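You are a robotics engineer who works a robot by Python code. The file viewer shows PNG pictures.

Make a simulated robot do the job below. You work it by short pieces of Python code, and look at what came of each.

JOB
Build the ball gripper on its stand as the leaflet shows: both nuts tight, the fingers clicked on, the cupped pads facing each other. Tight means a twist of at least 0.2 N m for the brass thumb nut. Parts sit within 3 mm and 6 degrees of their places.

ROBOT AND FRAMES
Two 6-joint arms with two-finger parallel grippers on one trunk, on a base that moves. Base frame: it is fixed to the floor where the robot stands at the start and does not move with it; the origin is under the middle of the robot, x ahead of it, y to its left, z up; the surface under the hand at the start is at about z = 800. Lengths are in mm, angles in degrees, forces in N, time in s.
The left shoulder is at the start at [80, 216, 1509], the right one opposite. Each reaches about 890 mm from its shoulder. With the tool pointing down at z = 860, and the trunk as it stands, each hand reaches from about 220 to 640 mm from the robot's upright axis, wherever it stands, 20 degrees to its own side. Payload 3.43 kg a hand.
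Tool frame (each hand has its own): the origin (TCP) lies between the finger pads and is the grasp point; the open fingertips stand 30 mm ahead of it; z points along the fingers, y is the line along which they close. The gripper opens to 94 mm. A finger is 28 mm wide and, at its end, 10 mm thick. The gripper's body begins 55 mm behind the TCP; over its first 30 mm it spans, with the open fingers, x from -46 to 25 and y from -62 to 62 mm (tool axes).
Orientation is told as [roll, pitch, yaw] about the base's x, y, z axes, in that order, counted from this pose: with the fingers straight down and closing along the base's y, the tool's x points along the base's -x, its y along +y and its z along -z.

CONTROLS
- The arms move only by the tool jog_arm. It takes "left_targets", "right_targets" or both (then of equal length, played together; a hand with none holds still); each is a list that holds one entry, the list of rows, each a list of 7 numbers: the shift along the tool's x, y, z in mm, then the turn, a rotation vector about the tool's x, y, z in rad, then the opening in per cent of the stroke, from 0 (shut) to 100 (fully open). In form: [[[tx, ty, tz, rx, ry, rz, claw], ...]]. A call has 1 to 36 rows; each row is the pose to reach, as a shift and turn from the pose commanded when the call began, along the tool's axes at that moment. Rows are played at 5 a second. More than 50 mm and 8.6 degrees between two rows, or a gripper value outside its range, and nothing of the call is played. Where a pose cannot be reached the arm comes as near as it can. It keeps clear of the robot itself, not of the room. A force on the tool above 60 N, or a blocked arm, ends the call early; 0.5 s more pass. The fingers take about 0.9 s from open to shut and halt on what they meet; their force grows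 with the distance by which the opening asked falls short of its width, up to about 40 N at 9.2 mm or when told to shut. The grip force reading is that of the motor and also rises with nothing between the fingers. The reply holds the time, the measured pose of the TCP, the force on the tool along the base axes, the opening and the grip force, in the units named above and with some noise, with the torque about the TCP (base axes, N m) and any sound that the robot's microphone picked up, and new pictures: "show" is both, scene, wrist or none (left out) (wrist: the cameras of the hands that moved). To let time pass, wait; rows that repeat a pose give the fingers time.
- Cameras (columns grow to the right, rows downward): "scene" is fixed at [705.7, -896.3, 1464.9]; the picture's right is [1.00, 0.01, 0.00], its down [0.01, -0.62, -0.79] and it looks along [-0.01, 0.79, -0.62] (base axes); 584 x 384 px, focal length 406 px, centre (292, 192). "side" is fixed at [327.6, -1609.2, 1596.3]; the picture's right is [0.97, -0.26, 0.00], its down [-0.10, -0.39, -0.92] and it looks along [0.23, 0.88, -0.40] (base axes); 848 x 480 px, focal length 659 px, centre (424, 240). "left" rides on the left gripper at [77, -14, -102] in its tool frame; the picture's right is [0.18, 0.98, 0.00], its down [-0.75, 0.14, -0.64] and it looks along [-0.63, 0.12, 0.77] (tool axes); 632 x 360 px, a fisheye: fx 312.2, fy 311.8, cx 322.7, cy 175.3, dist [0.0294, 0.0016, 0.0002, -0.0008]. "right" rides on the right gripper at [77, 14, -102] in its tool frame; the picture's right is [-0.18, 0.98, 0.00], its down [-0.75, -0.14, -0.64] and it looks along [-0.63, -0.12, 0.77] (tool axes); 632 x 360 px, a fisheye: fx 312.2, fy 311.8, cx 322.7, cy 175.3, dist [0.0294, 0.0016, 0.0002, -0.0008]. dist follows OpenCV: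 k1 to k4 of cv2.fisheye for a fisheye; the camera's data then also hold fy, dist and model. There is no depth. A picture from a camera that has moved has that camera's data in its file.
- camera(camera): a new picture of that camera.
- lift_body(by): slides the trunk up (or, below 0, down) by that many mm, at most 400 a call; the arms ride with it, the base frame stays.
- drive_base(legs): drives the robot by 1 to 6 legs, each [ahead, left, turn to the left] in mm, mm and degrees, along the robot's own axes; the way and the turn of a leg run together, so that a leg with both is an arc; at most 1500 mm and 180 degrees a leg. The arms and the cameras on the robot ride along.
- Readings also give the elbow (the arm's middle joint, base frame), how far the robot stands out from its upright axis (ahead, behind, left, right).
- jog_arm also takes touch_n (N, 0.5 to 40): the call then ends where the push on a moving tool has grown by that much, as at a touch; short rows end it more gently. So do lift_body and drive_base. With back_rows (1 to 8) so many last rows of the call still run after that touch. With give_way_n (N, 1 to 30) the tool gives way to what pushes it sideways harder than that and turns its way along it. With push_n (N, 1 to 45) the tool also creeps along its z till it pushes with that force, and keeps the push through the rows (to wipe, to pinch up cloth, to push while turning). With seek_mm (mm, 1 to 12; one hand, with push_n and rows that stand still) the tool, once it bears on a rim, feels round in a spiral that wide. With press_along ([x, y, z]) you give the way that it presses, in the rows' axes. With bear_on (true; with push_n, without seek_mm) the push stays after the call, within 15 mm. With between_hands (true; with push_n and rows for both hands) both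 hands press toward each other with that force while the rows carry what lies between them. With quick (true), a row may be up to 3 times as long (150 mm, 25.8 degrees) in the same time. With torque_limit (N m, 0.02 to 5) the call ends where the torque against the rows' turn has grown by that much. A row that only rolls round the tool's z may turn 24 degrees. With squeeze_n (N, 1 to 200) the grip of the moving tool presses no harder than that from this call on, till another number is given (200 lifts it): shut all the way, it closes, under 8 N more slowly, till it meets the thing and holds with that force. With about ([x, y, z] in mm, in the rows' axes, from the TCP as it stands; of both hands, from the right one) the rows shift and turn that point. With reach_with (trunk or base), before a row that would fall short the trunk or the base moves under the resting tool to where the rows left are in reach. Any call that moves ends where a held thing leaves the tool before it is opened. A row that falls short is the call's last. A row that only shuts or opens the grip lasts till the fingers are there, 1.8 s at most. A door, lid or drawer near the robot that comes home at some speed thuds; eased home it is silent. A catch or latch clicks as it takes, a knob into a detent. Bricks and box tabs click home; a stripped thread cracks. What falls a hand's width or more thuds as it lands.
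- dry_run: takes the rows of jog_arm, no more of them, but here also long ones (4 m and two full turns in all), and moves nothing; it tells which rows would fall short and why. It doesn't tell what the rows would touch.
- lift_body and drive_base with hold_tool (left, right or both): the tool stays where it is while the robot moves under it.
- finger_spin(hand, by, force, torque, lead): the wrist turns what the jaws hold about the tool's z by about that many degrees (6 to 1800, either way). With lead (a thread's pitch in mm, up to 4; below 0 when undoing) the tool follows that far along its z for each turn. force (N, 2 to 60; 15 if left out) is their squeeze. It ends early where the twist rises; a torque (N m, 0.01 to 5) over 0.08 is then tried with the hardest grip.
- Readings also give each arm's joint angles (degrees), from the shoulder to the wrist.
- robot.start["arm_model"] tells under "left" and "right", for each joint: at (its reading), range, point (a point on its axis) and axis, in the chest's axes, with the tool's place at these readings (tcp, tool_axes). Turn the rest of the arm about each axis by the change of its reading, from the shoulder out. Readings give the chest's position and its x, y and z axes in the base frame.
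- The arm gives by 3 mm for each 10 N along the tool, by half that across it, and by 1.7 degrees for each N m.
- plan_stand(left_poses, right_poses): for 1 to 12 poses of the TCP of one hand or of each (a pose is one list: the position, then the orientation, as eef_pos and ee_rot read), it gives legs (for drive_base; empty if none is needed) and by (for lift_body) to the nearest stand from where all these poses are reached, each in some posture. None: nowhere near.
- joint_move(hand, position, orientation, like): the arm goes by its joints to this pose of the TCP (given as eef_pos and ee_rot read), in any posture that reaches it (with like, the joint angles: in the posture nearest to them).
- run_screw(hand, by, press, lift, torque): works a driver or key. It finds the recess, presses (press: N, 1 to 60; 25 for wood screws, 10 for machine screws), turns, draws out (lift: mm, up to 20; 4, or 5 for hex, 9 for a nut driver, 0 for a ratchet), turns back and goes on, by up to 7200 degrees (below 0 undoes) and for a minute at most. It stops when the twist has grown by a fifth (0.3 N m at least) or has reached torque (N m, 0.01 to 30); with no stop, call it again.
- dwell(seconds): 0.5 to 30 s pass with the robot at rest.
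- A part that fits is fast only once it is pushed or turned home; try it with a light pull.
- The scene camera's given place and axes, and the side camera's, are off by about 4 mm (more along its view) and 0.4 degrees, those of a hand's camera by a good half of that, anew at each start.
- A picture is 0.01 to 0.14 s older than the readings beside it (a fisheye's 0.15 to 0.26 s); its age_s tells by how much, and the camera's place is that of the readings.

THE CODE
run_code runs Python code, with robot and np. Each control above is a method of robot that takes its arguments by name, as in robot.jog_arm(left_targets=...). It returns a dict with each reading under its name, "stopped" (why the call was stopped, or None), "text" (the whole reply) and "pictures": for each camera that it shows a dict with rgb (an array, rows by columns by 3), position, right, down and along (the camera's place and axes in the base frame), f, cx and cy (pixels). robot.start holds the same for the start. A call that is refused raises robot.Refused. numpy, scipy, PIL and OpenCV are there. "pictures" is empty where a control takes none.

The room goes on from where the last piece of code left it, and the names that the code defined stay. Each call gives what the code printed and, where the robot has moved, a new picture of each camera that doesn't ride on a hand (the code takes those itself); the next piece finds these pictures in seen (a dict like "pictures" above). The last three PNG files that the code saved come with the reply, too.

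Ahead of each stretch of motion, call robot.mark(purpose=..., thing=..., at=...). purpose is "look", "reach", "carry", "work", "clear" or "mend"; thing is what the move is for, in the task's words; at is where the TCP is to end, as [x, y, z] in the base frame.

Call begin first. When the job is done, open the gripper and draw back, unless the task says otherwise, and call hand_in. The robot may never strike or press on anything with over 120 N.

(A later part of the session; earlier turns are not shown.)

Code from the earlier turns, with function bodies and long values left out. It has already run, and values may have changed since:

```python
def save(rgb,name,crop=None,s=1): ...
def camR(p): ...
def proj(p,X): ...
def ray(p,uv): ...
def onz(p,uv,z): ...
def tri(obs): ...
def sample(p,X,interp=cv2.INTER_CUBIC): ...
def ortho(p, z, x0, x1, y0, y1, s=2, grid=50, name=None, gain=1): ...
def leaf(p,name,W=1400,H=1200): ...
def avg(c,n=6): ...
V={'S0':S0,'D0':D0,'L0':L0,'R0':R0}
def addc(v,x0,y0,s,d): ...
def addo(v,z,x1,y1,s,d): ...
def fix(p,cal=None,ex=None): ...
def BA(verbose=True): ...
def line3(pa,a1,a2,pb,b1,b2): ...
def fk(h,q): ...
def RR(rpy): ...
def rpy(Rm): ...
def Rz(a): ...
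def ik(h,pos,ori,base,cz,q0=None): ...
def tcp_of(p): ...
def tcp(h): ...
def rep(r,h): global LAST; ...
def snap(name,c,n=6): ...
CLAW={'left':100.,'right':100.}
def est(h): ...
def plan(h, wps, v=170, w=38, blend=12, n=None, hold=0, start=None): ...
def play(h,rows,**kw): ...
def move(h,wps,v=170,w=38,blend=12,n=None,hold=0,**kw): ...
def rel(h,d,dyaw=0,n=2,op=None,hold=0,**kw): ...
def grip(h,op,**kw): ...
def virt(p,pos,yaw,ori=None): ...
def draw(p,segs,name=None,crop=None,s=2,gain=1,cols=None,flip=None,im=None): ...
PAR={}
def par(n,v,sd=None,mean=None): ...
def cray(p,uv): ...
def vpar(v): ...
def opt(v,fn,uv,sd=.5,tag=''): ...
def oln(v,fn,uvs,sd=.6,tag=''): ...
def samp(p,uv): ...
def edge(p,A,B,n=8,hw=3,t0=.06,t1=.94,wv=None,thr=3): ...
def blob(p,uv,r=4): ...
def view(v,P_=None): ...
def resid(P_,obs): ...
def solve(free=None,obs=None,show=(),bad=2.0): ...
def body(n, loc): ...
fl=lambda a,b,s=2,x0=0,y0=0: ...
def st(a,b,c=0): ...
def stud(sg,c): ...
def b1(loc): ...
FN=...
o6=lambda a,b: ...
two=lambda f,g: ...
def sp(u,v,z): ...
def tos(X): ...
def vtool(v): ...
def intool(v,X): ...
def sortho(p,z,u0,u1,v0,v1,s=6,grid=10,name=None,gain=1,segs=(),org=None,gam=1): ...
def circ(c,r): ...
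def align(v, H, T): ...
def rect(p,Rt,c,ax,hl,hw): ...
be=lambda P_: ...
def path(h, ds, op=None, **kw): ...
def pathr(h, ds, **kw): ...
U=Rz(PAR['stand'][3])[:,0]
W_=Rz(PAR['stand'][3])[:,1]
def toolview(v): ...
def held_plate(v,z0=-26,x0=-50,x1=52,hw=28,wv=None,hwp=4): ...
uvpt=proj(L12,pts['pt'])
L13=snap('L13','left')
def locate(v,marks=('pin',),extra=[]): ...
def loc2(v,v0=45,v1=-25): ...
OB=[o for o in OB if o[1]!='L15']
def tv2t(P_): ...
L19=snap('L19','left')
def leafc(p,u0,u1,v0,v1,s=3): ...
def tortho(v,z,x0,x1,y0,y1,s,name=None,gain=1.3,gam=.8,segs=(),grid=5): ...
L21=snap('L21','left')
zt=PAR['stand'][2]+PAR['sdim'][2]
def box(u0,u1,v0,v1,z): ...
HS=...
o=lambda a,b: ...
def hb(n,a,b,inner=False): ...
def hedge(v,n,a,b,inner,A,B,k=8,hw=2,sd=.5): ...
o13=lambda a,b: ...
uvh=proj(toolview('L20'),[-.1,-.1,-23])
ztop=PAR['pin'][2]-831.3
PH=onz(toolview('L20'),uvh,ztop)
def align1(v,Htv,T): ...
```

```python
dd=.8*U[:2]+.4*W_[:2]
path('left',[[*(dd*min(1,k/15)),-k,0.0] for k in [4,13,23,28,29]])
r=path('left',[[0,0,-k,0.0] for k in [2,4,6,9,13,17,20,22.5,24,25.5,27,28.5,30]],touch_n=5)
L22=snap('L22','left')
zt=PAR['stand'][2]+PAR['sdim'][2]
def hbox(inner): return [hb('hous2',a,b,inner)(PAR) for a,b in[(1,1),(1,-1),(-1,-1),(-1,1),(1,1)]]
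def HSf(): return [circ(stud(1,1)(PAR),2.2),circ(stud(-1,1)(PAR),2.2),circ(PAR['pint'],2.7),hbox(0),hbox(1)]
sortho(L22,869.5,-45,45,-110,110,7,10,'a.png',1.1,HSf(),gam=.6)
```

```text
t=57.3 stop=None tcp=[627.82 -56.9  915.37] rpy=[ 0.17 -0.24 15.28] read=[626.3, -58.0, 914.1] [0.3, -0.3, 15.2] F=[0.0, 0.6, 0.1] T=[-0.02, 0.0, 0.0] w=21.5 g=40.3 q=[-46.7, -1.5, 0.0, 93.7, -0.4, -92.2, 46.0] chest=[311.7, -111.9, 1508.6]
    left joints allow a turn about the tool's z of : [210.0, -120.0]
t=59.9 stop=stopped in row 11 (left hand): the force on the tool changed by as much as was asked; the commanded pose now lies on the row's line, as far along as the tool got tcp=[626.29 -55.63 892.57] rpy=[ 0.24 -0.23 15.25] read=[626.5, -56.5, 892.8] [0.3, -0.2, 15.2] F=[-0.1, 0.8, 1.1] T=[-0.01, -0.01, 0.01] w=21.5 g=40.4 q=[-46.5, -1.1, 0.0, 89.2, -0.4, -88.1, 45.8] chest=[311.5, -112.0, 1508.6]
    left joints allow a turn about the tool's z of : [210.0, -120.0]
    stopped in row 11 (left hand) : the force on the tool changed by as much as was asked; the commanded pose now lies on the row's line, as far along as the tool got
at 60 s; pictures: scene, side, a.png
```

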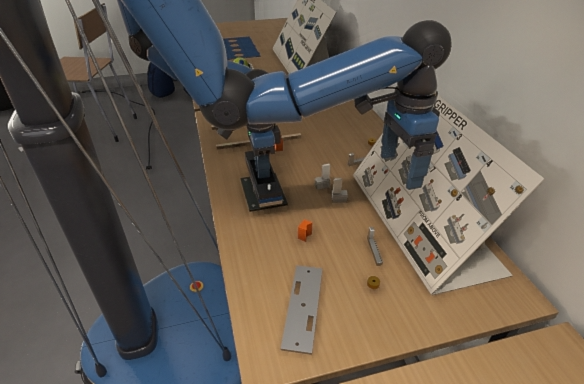

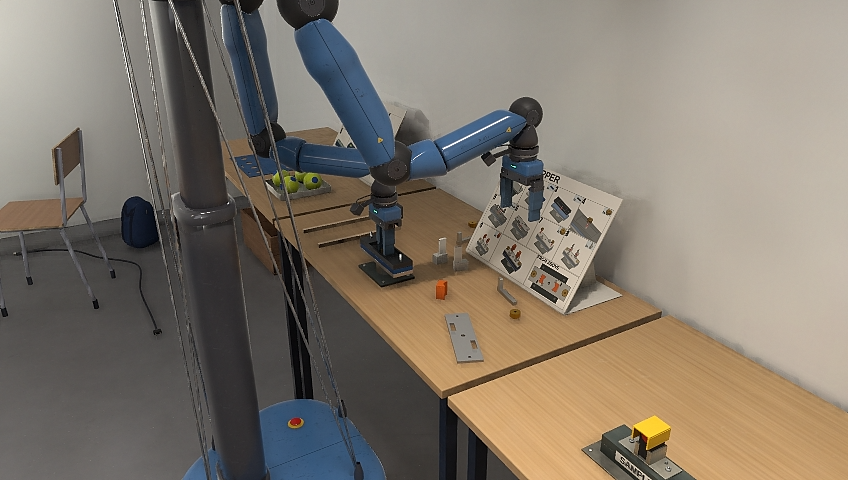

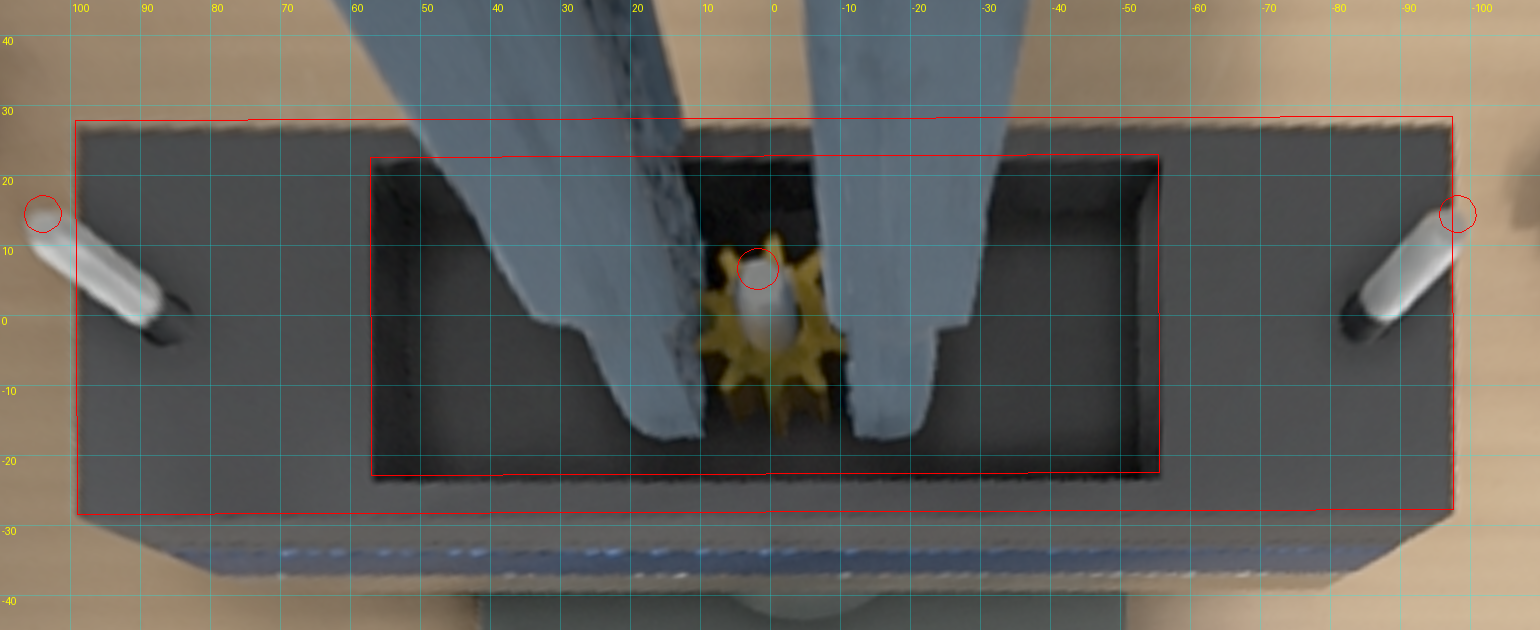

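```python
def hloc(v,edges='all',zt_=None,hw=4,show='all'):
    # locate a view from the housing's top edges; edges: list of (inner,(a0,b0),(a1,b1),t0,t1)
    global OB
    for it,h_ in enumerate((hw,2)):
        OB=[o for o in OB if not(o[1]==v and o[5].startswith('E'))]
        for inner,a,b,t0,t1 in edges:
            f1,f2=hb('hous2',*a,inner),hb('hous2',*b,inner)
            oln(v,two(f1,f2),edge(V[v],f1(PAR),f2(PAR),5,h_,t0,t1,thr=1),.5,f'E{inner}{a}{b}')
        solve(['v_'+v],[o for o in OB if o[1]==v],show=show if it else (),bad=2 if it else 99)
EA=[(0,(1,1),(1,-1),.02,.2),(0,(1,1),(1,-1),.72,.98),(0,(1,1),(-1,1),.45,.95),(0,(1,-1),(-1,-1),.4,.95),(1,(-1,1),(-1,-1),.05,.95),(1,(1,1),(-1,1),.1,.9)]
hloc('L22',EA)
opt('L22',FN['pint'],proj(L22,np.array(sp(45-272/7,110-760/7,869.5))),.6,'pint')
robot.mark(purpose='clear',thing='brass pinion',at=list(map(float,sp(0,0,935))))
grip('left',32)
robot.mark(purpose='reach',thing='far rack',at=[873,74.5,843])
p,_=est('left')
move('left',[[p[0],p[1],940,15.3,32],[780,75,975,-45,34],[868,86,975,-67,34]],v=190,w=42,blend=18)
r=robot.lift_body(by=-80); rep(r,'left')
move('left',[[872,77.5,878,-67,34]],v=60,hold=2)
L23=snap('L23','left')
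sortho(L23,809,-35,35,-30,100,11,5,'a.png',1.3,org=[873.2,74.4,-67],gam=.8)
draw(L23,[],'b.png',gain=1.3)
```

```text
v_L22 [-0.07  0.72  0.65 -0.03 -0.01 -0.04] +- [0.22 0.18 0.15 0.06 0.06 0.05]
t=60.8 stop=None tcp=[627.29 -56.47 892.52] rpy=[ 0.27 -0.19 15.26] read=[627.6, -57.9, 893.5] [0.2, -0.3, 15.2] F=[-0.1, 0.1, 0.9] T=[-0.03, -0.02, 0.05] w=31.5 g=0.0 q=[-46.6, -1.2, 0.0, 89.4, -0.4, -88.1, 45.8] chest=[311.6, -111.9, 1508.6]
    left_mean force : [-0.05, -0.04, 0.26]
    right_mean force : [0.02, -0.07, 0.17]
    left joints allow a turn about the tool's z of : [210.0, -120.0]
t=64.0 stop=None tcp=[866.84  88.86 973.62] rpy=[ -0.09  -0.4  -66.89] read=[867.6, 87.5, 974.9] [-0.1, -0.3, -66.9] F=[-0.1, -0.2, 0.2] T=[-0.01, 0.0, -0.02] w=34.7 g=0.1 q=[-19.1, 31.8, 0.0, 57.6, 0.3, -89.2, -63.8] chest=[311.6, -111.9, 1508.6]
    left joints allow a turn about the tool's z of : [100.0, -230.0]
t=65.5 stop=None tcp=[867.39  88.02 894.91] rpy=[  0.14  -0.43 -66.84] read=[867.4, 90.0, 894.7] [0.2, -0.3, -66.7] F=[0.1, 0.2, 0.0] T=[-0.01, 0.02, 0.02] w=34.7 g=0.1 q=[-19.1, 31.6, 0.0, 57.9, 0.3, -89.3, -63.7] chest=[311.8, -110.6, 1428.7]
t=67.1 stop=None tcp=[872.41  76.72 877.88] rpy=[ -0.32   0.26 -66.7 ] read=[871.0, 76.3, 878.5] [-0.3, 0.3, -66.8] F=[0.1, 0.0, -0.9] T=[-0.02, -0.02, 0.01] w=34.7 g=0.1 q=[-20.5, 34.0, 0.0, 50.8, -0.2, -85.2, -62.3] chest=[311.8, -110.7, 1428.6]
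    left_mean force : [-0.49, -0.1, 0.14]
    right_mean force : [-0.04, -0.01, 0.09]
    left joints allow a turn about the tool's z of : [110.0, -230.0]
at 67 s; pictures: scene, side, a.png, b.png
```

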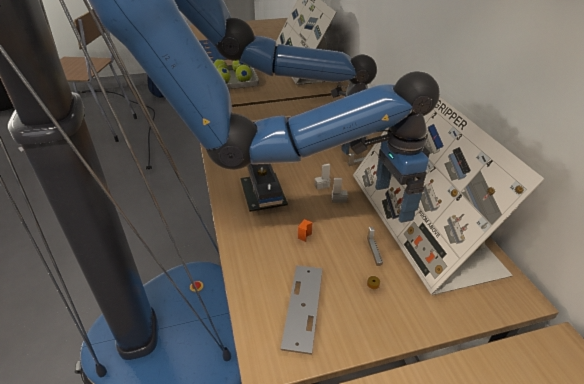

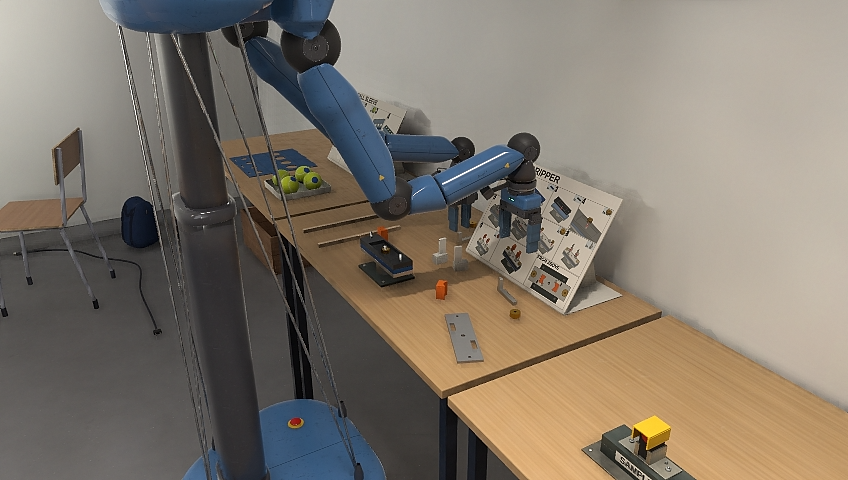

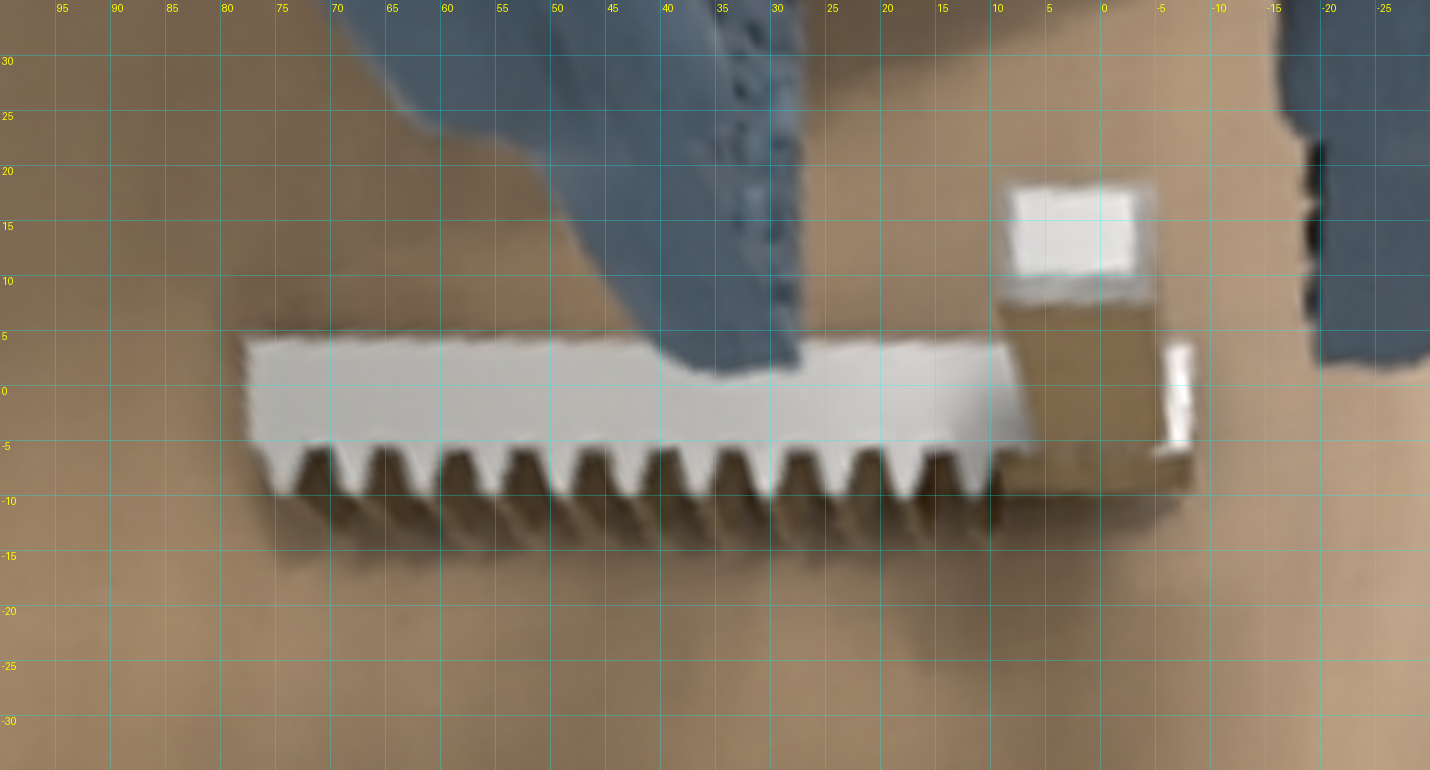

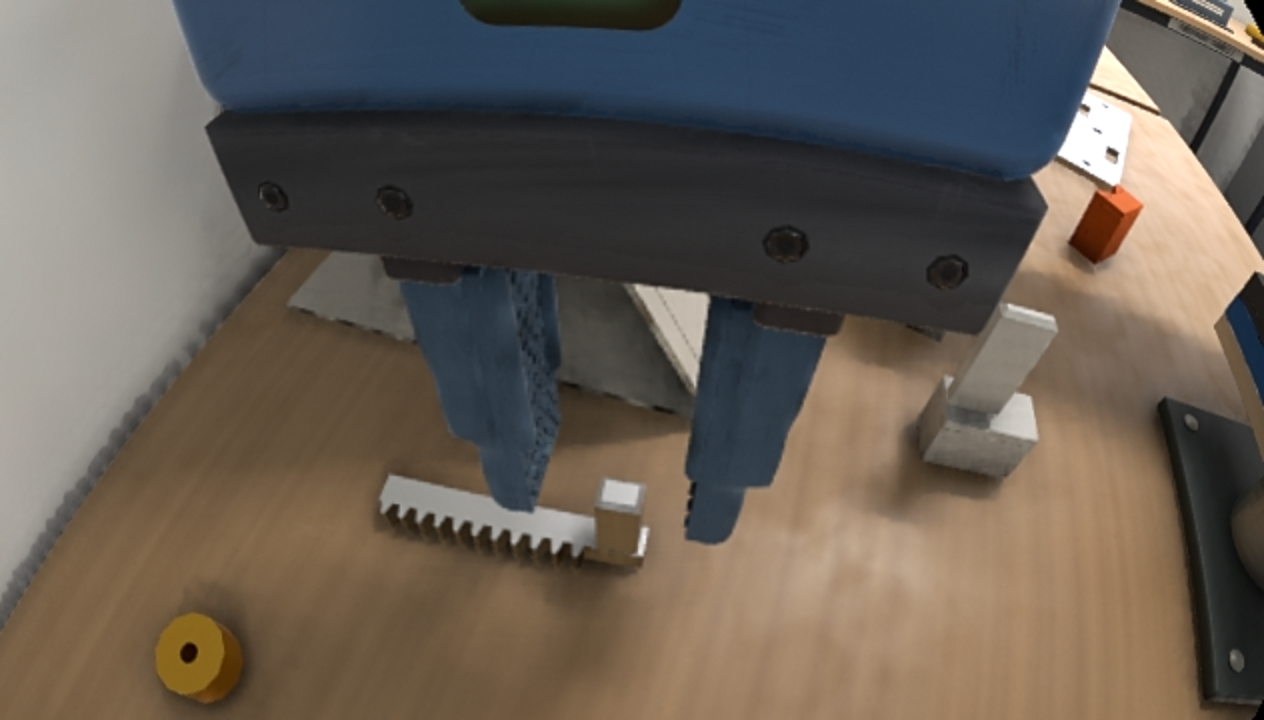

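```python
opt('L23',FN['nA'],blob(L23,fl(189,652.5),7),.3,'nA')
move('left',[[872.8,75.6,868,-67.2,32],[872.8,75.6,842,-67.2,26]],v=70,blend=4)
grip('left',0)
L24=snap('L24','left')
tortho('L24',-33,-35,35,-30,100,11,'a.png')
```

```text
t=68.5 stop=None tcp=[873.33  75.33 840.89] rpy=[ -0.13   0.28 -67.72] read=[872.5, 75.6, 840.4] [0.0, 0.2, -67.7] F=[-0.4, -0.2, 0.1] T=[0.02, 0.0, -0.05] w=27.8 g=0.0 q=[-20.6, 37.2, 0.0, 38.1, -0.2, -75.5, -63.0] chest=[311.8, -110.6, 1428.6]
    left joints allow a turn about the tool's z of : [110.0, -230.0]
t=69.5 stop=None tcp=[873.52  75.27 842.12] rpy=[  0.33   0.05 -67.58] read=[872.4, 75.6, 840.1] [0.3, 0.0, -67.7] F=[0.7, 0.4, 0.4] T=[-0.01, 0.04, 0.04] w=11.4 g=40.1 q=[-20.6, 36.7, 0.0, 39.0, -0.2, -75.4, -63.0] chest=[311.8, -110.7, 1428.6]
    left_mean force : [0.23, 0.25, 0.15]
    right_mean force : [-0.05, 0.02, 0.11]
    left joints allow a turn about the tool's z of : [110.0, -230.0]
at 70 s; pictures: scene, side, a.png
```

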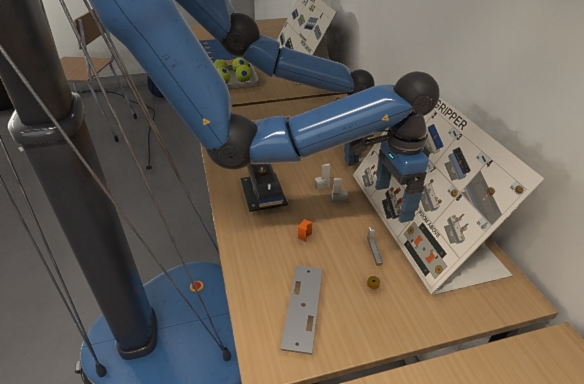

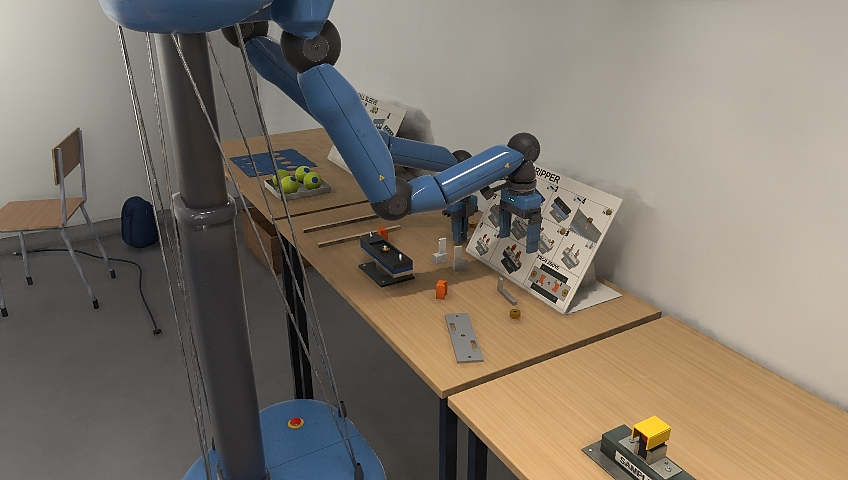

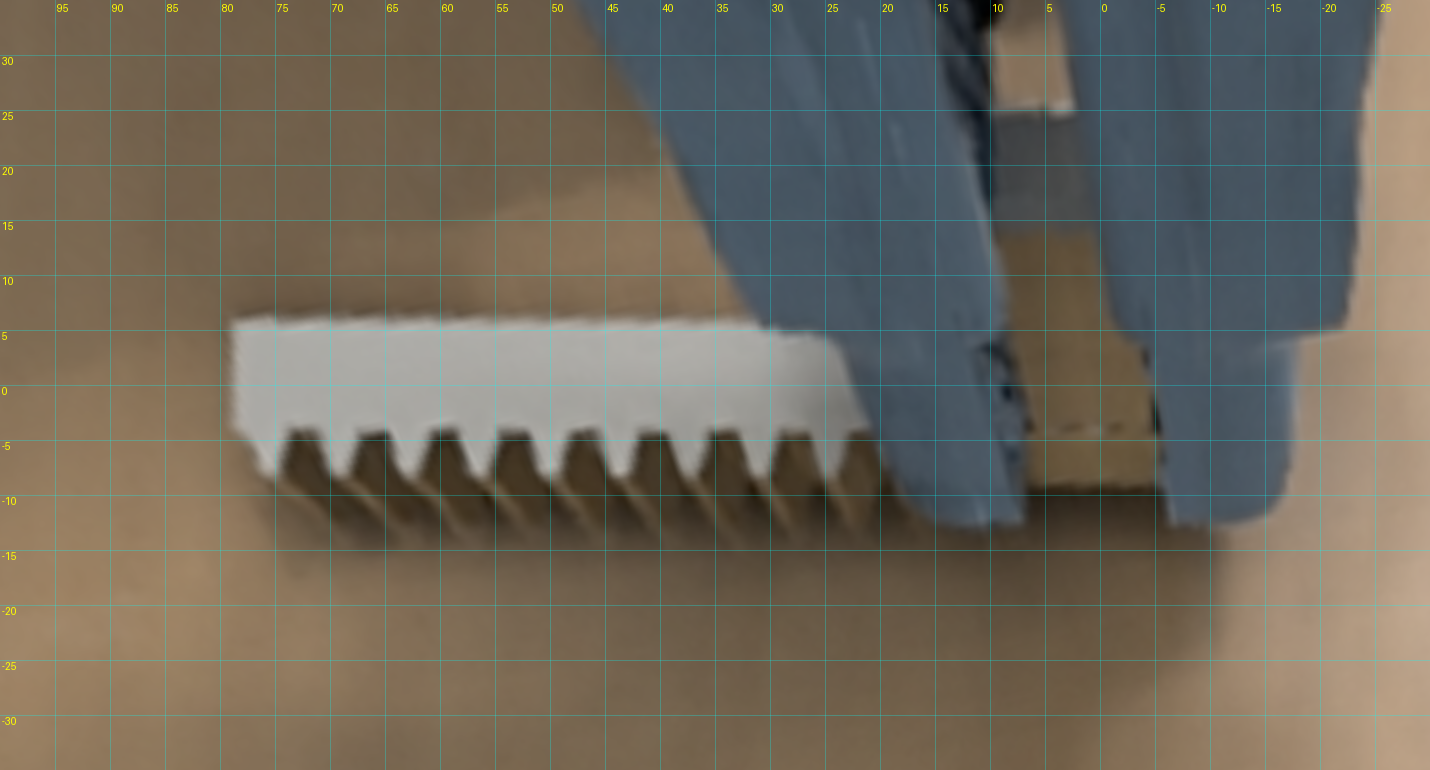

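```python
robot.mark(purpose='carry',thing='far rack',at=list(map(float,sp(17,-39.3,900))))
move('left',[[871,82,885,-67.3,0],[820,85,945,-55,0],[*sp(35,-25,950),12,0],[*sp(17,-39.2,935),15.4,0],[*sp(17,-39.2,914),15.4,0]],v=170,w=40,blend=13,hold=2)
L25=snap('L25','left')
sortho(L25,869.5,-45,45,-110,110,7,10,'a.png',1.1,HSf(),gam=.6)
tortho('L25',-31,-35,35,-30,100,11,'b.png')
```

```text
t=73.2 stop=None tcp=[653.97 -89.2  914.58] rpy=[-0.29  0.11 15.57] read=[653.3, -89.6, 915.2] [-0.4, 0.1, 15.7] F=[0.4, -1.0, -0.6] T=[0.0, -0.03, -0.01] w=11.4 g=39.4 q=[-48.5, 5.1, 0.0, 100.3, 0.3, -105.3, 48.2] chest=[311.7, -110.8, 1428.6]
    left_mean force : [-0.09, -0.31, -0.93]
    right_mean force : [-0.01, 0.21, 0.21]
    left joints allow a turn about the tool's z of : [220.0, -120.0]
at 73 s; pictures: scene, side, a.png, b.png
```

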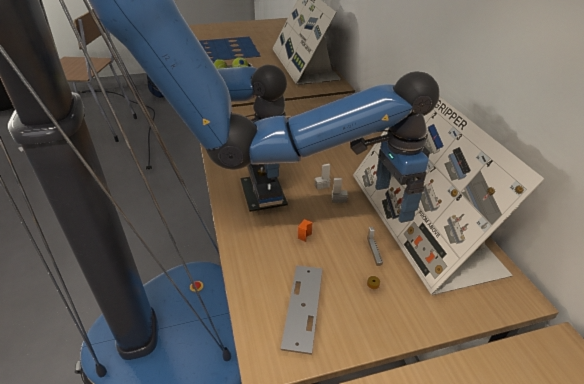

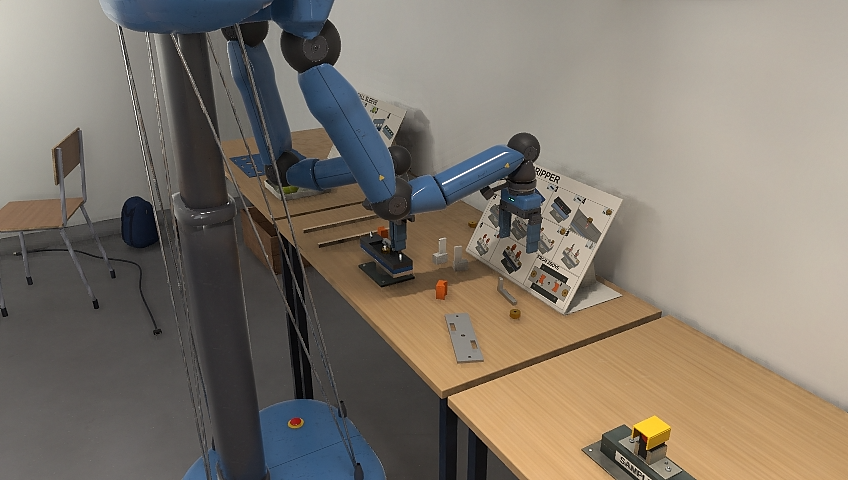

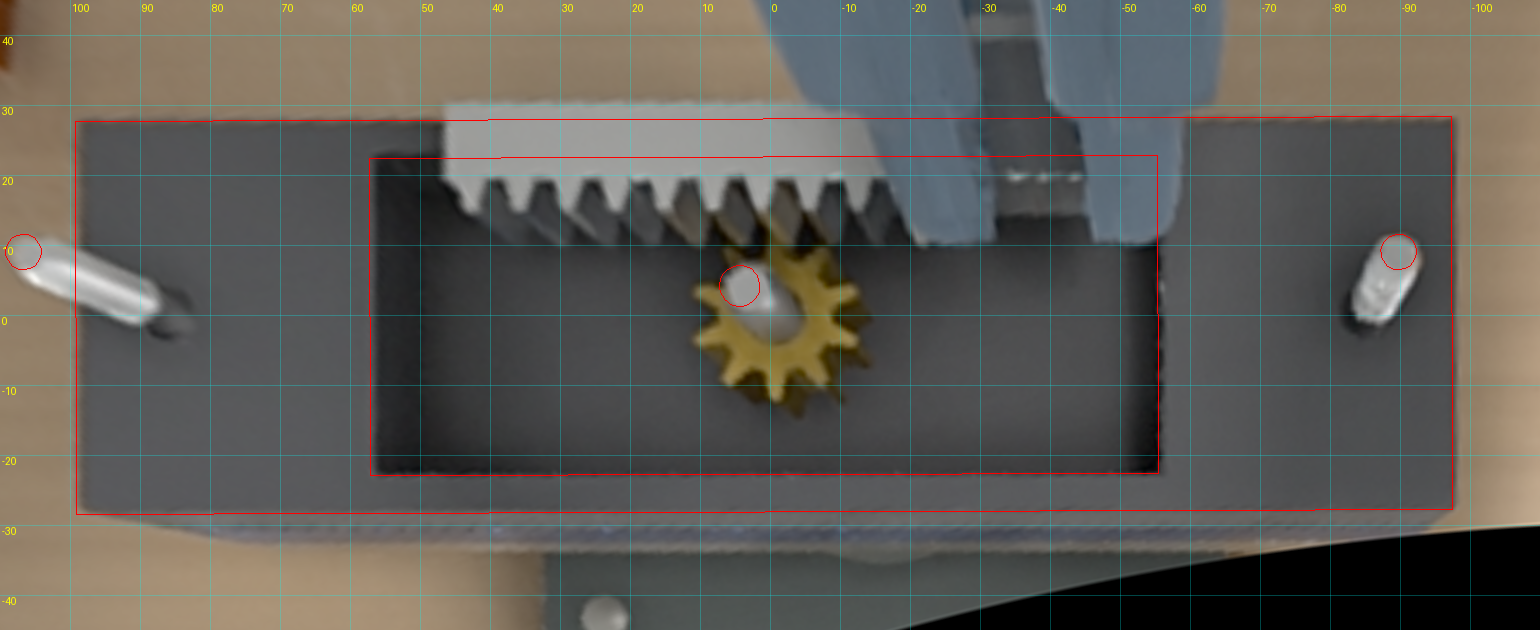

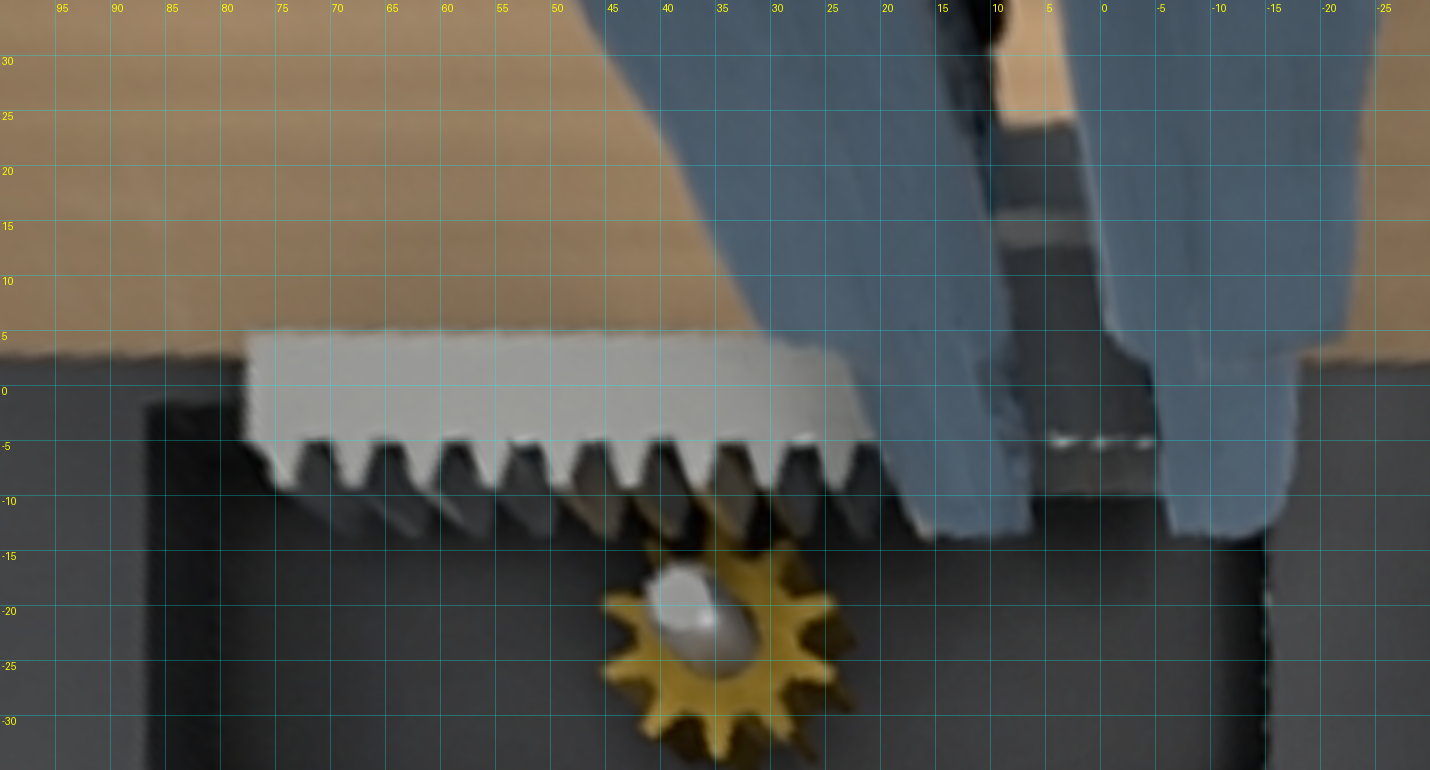

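```python
dd=-.05*U[:2]+.2*W_[:2]
r=path('left',[[*dd,-k,0.0] for k in [1.5,3.5,5.5,7.5,10,12,14,15.5,17,18.5,20]],touch_n=4)
L26=snap('L26','left')
sortho(L26,869.5,-45,45,-110,110,7,10,'a.png',1.1,HSf(),gam=.6)
```

```text
t=74.4 stop=stopped in row 3 (left hand): the force on the tool changed by as much as was asked; the commanded pose now lies on the row's line, as far along as the tool got tcp=[655.9  -88.87 913.08] rpy=[-0.24  0.12 15.6 ] read=[654.7, -88.6, 912.2] [-0.4, 0.1, 15.7] F=[-0.3, -0.2, -1.7] T=[-0.05, 0.01, -0.03] w=11.4 g=40.4 q=[-48.4, 5.1, 0.0, 100.0, 0.3, -105.0, 48.0] chest=[311.9, -110.6, 1428.6]
    left joints allow a turn about the tool's z of : [220.0, -120.0]
    stopped in row 3 (left hand) : the force on the tool changed by as much as was asked; the commanded pose now lies on the row's line, as far along as the tool got
at 74 s; pictures: scene, side, a.png
```

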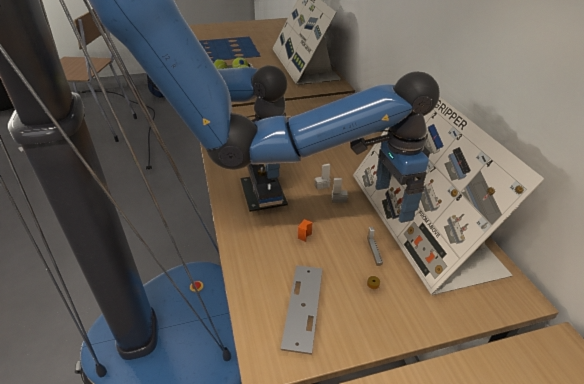

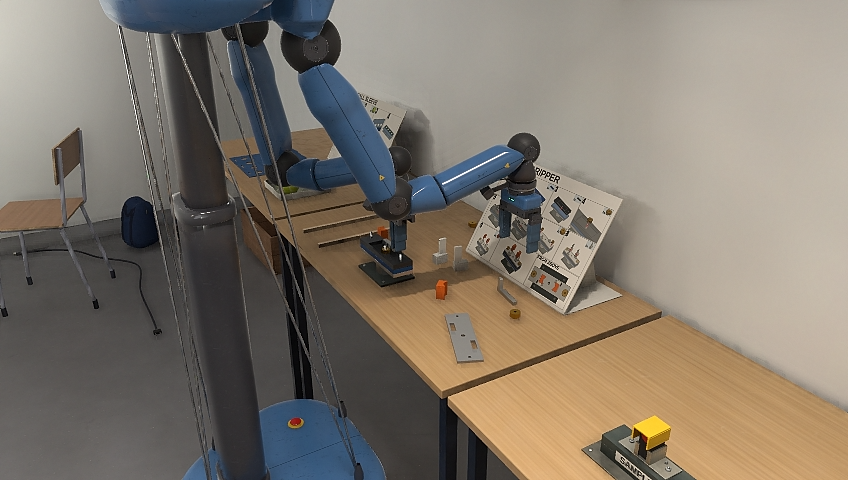

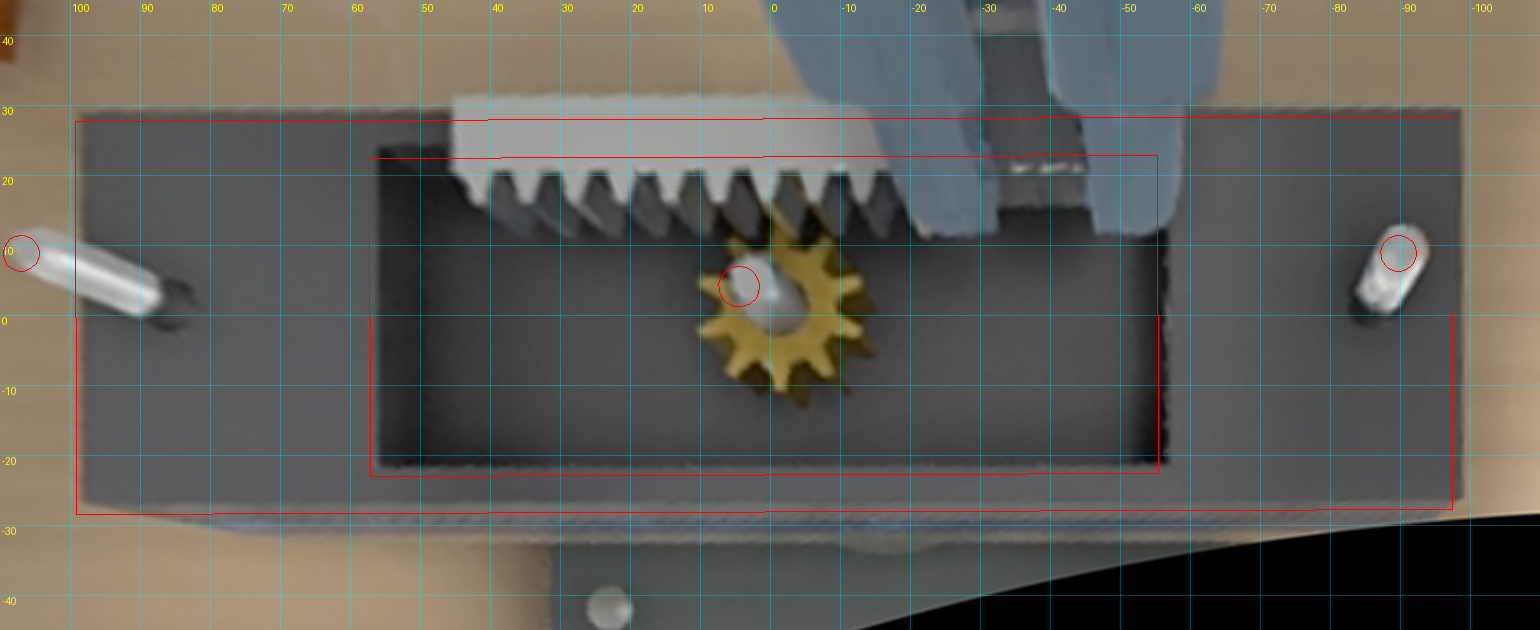

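```python
dd=-.8*U[:2]+.1*W_[:2]
r=path('left',[[*dd,-k,0.0] for k in [0,.7,2,4,6.5,9,11,12.5,14,15.5,17]],touch_n=5)
L26=snap('L26','left')
sortho(L26,869.5,-45,45,-110,110,7,10,'a.png',1.1,HSf(),gam=.6)
```

```text
t=76.9 stop=stopped in row 10 (left hand): the force on the tool changed by as much as was asked; the commanded pose now lies on the row's line, as far along as the tool got tcp=[653.97 -87.99 902.65] rpy=[-0.11  0.09 15.64] read=[653.7, -89.9, 901.6] [-0.2, 0.2, 15.6] F=[0.3, -0.5, 0.7] T=[0.1, 0.03, 0.02] w=11.4 g=40.0 q=[-48.5, 4.9, 0.0, 98.3, 0.1, -103.2, 48.1] chest=[311.6, -110.8, 1428.6]
    left joints allow a turn about the tool's z of : [220.0, -120.0]
    stopped in row 10 (left hand) : the force on the tool changed by as much as was asked; the commanded pose now lies on the row's line, as far along as the tool got
at 77 s; pictures: scene, side, a.png
```

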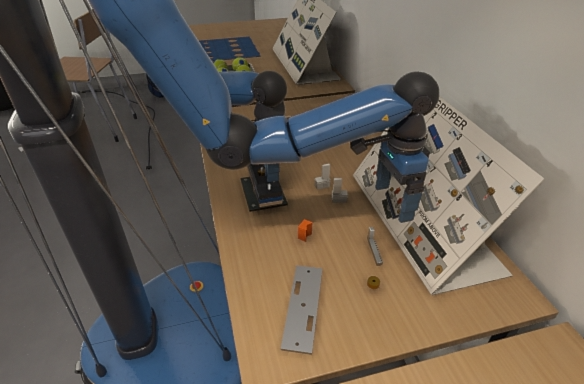

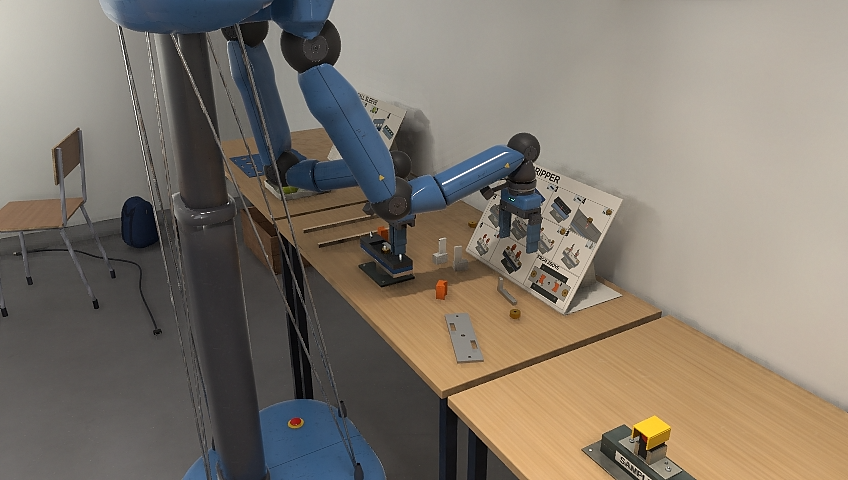

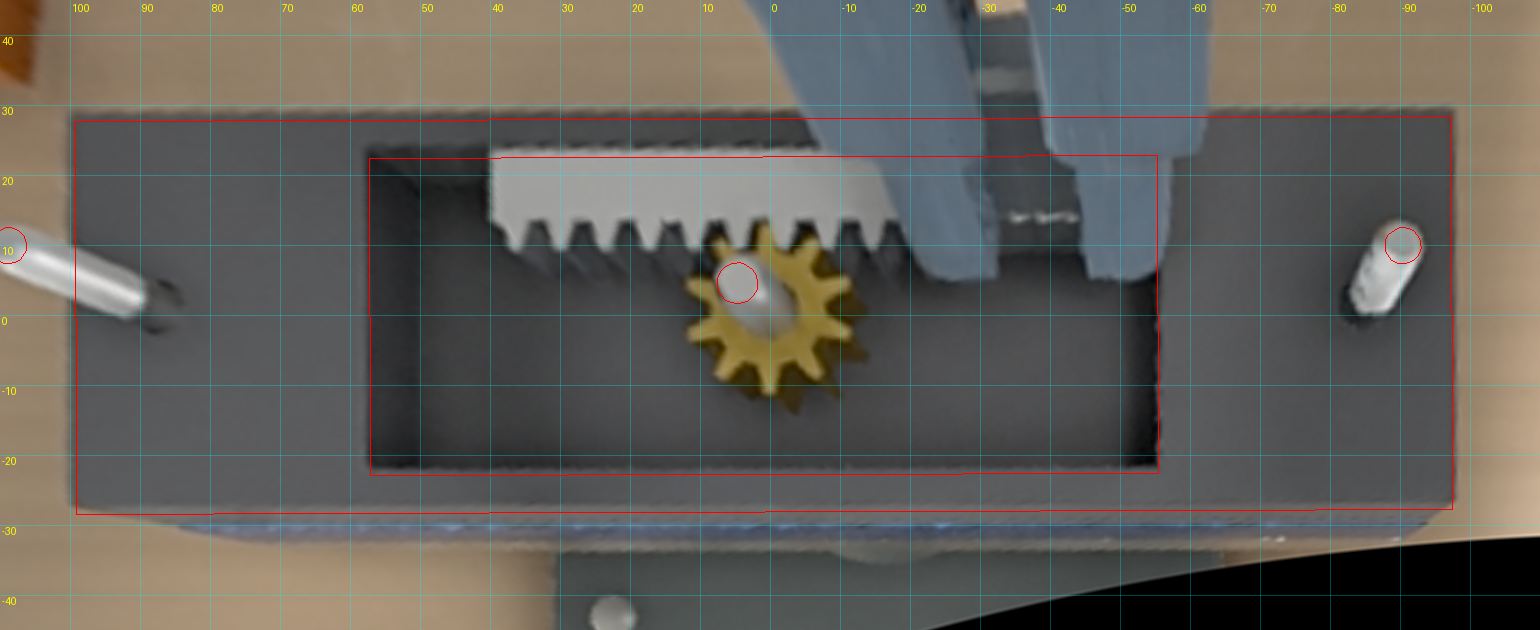

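```python
BASE=[311.6,-111,16.0]
for cz in (1300,1290,1280): print(cz,ik('left',[950,188,832],[0,0,10],BASE,cz),ik('right',[871,-366,832],[0,0,10],BASE,cz))
def move2(wl,wr,v=170,w=38,blend=12,hold=0,**kw):
    n=max(len(plan('left',wl,v,w,blend)),len(plan('right',wr,v,w,blend)))
    a=plan('left',wl,v,w,blend,n,hold); b=plan('right',wr,v,w,blend,n,hold)
    r=robot.jog_arm(left_targets=[a],right_targets=[b],**kw); CLAW['left']=a[-1][6]; CLAW['right']=b[-1][6]; rep(r,'left'); rep(r,'right'); return r
robot.mark(purpose='clear',thing='far rack',at=[654,-89,945])
grip('left',24)
p,_=est('left')
robot.mark(purpose='reach',thing='near rack',at=[884.4,-232,842])
move2([[p[0],p[1],945,15.6,24],[830,150,975,12,46]],[[884.4,-232,920,5.8,40],[884.4,-232,878,5.8,34]],v=190,blend=14,hold=2)
R3=snap('R3','right')
sortho(R3,810,-35,35,-100,30,11,5,'a.png',1.0,org=[884.4,-232,5.8])
draw(R3,[],'b.png')
```

```text
1300 (np.float64(0.0), array([-10.,  54.,   0.,  27.,   0., -82.,   4.]), array([ 643.,  154., 1120.])) (np.float64(0.0), array([  25.,   13.,    0.,   98.,    0., -111.,  -19.]), array([ 566., -316.,  956.]))
1290 (np.float64(0.0), array([-10.,  53.,   0.,  32.,   0., -85.,   4.]), array([ 639.,  153., 1103.])) (np.float64(0.0), array([  25.,   14.,    0.,   99.,    0., -113.,  -19.]), array([ 568., -316.,  947.]))
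1280 (np.float64(0.0), array([-10.,  52.,   0.,  35.,   0., -87.,   4.]), array([ 636.,  153., 1088.])) (np.float64(0.0), array([  25.,   14.,    0.,  100.,    0., -115.,  -19.]), array([ 571., -317.,  938.]))
t=77.7 stop=None tcp=[652.52 -87.69 902.55] rpy=[-0.05  0.18 15.6 ] read=[652.7, -88.6, 902.5] [-0.2, 0.2, 15.6] F=[-0.7, -0.1, -0.3] T=[0.01, 0.01, 0.02] w=24.2 g=0.1 q=[-48.6, 4.7, 0.0, 98.4, 0.1, -103.1, 48.2] chest=[311.5, -110.7, 1428.6]
    left_mean force : [0.22, -0.09, 0.13]
    right_mean force : [-0.17, -0.3, -0.04]
    left joints allow a turn about the tool's z of : [220.0, -120.0]
t=80.6 stop=None tcp=[830.06 149.89 975.06] rpy=[-0.14 -0.07 12.23] read=[829.1, 149.0, 976.2] [-0.2, -0.2, 12.2] F=[-0.2, -0.2, 0.0] T=[-0.01, 0.0, 0.03] w=45.2 g=0.1 q=[-12.4, 25.3, 0.0, 82.8, 0.1, -107.9, 8.7] chest=[311.7, -110.7, 1428.6]
    left_mean force : [0.25, 0.31, -0.16]
    right_mean force : [0.08, 0.29, 0.06]
    left joints allow a turn about the tool's z of : [180.0, -160.0]
    right joints allow a turn about the tool's z of : [170.0, -170.0]
t=80.6 stop=None tcp=[ 884.79 -231.87  878.39] rpy=[-0.31  0.29  6.  ] read=[886.4, -231.3, 876.8] [-0.2, 0.3, 6.1] F=[0.0, 0.1, -0.6] T=[-0.06, 0.0, 0.03] w=34.0 g=0.1 q=[7.6, 14.2, 0.0, 81.8, -0.2, -96.2, 2.3] chest=[311.7, -110.7, 1428.6]
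    left_mean force : [0.25, 0.31, -0.16]
    right_mean force : [0.08, 0.29, 0.06]
    left joints allow a turn about the tool's z of : [180.0, -160.0]
    right joints allow a turn about the tool's z of : [170.0, -170.0]
at 81 s; pictures: scene, side, a.png, b.png
```

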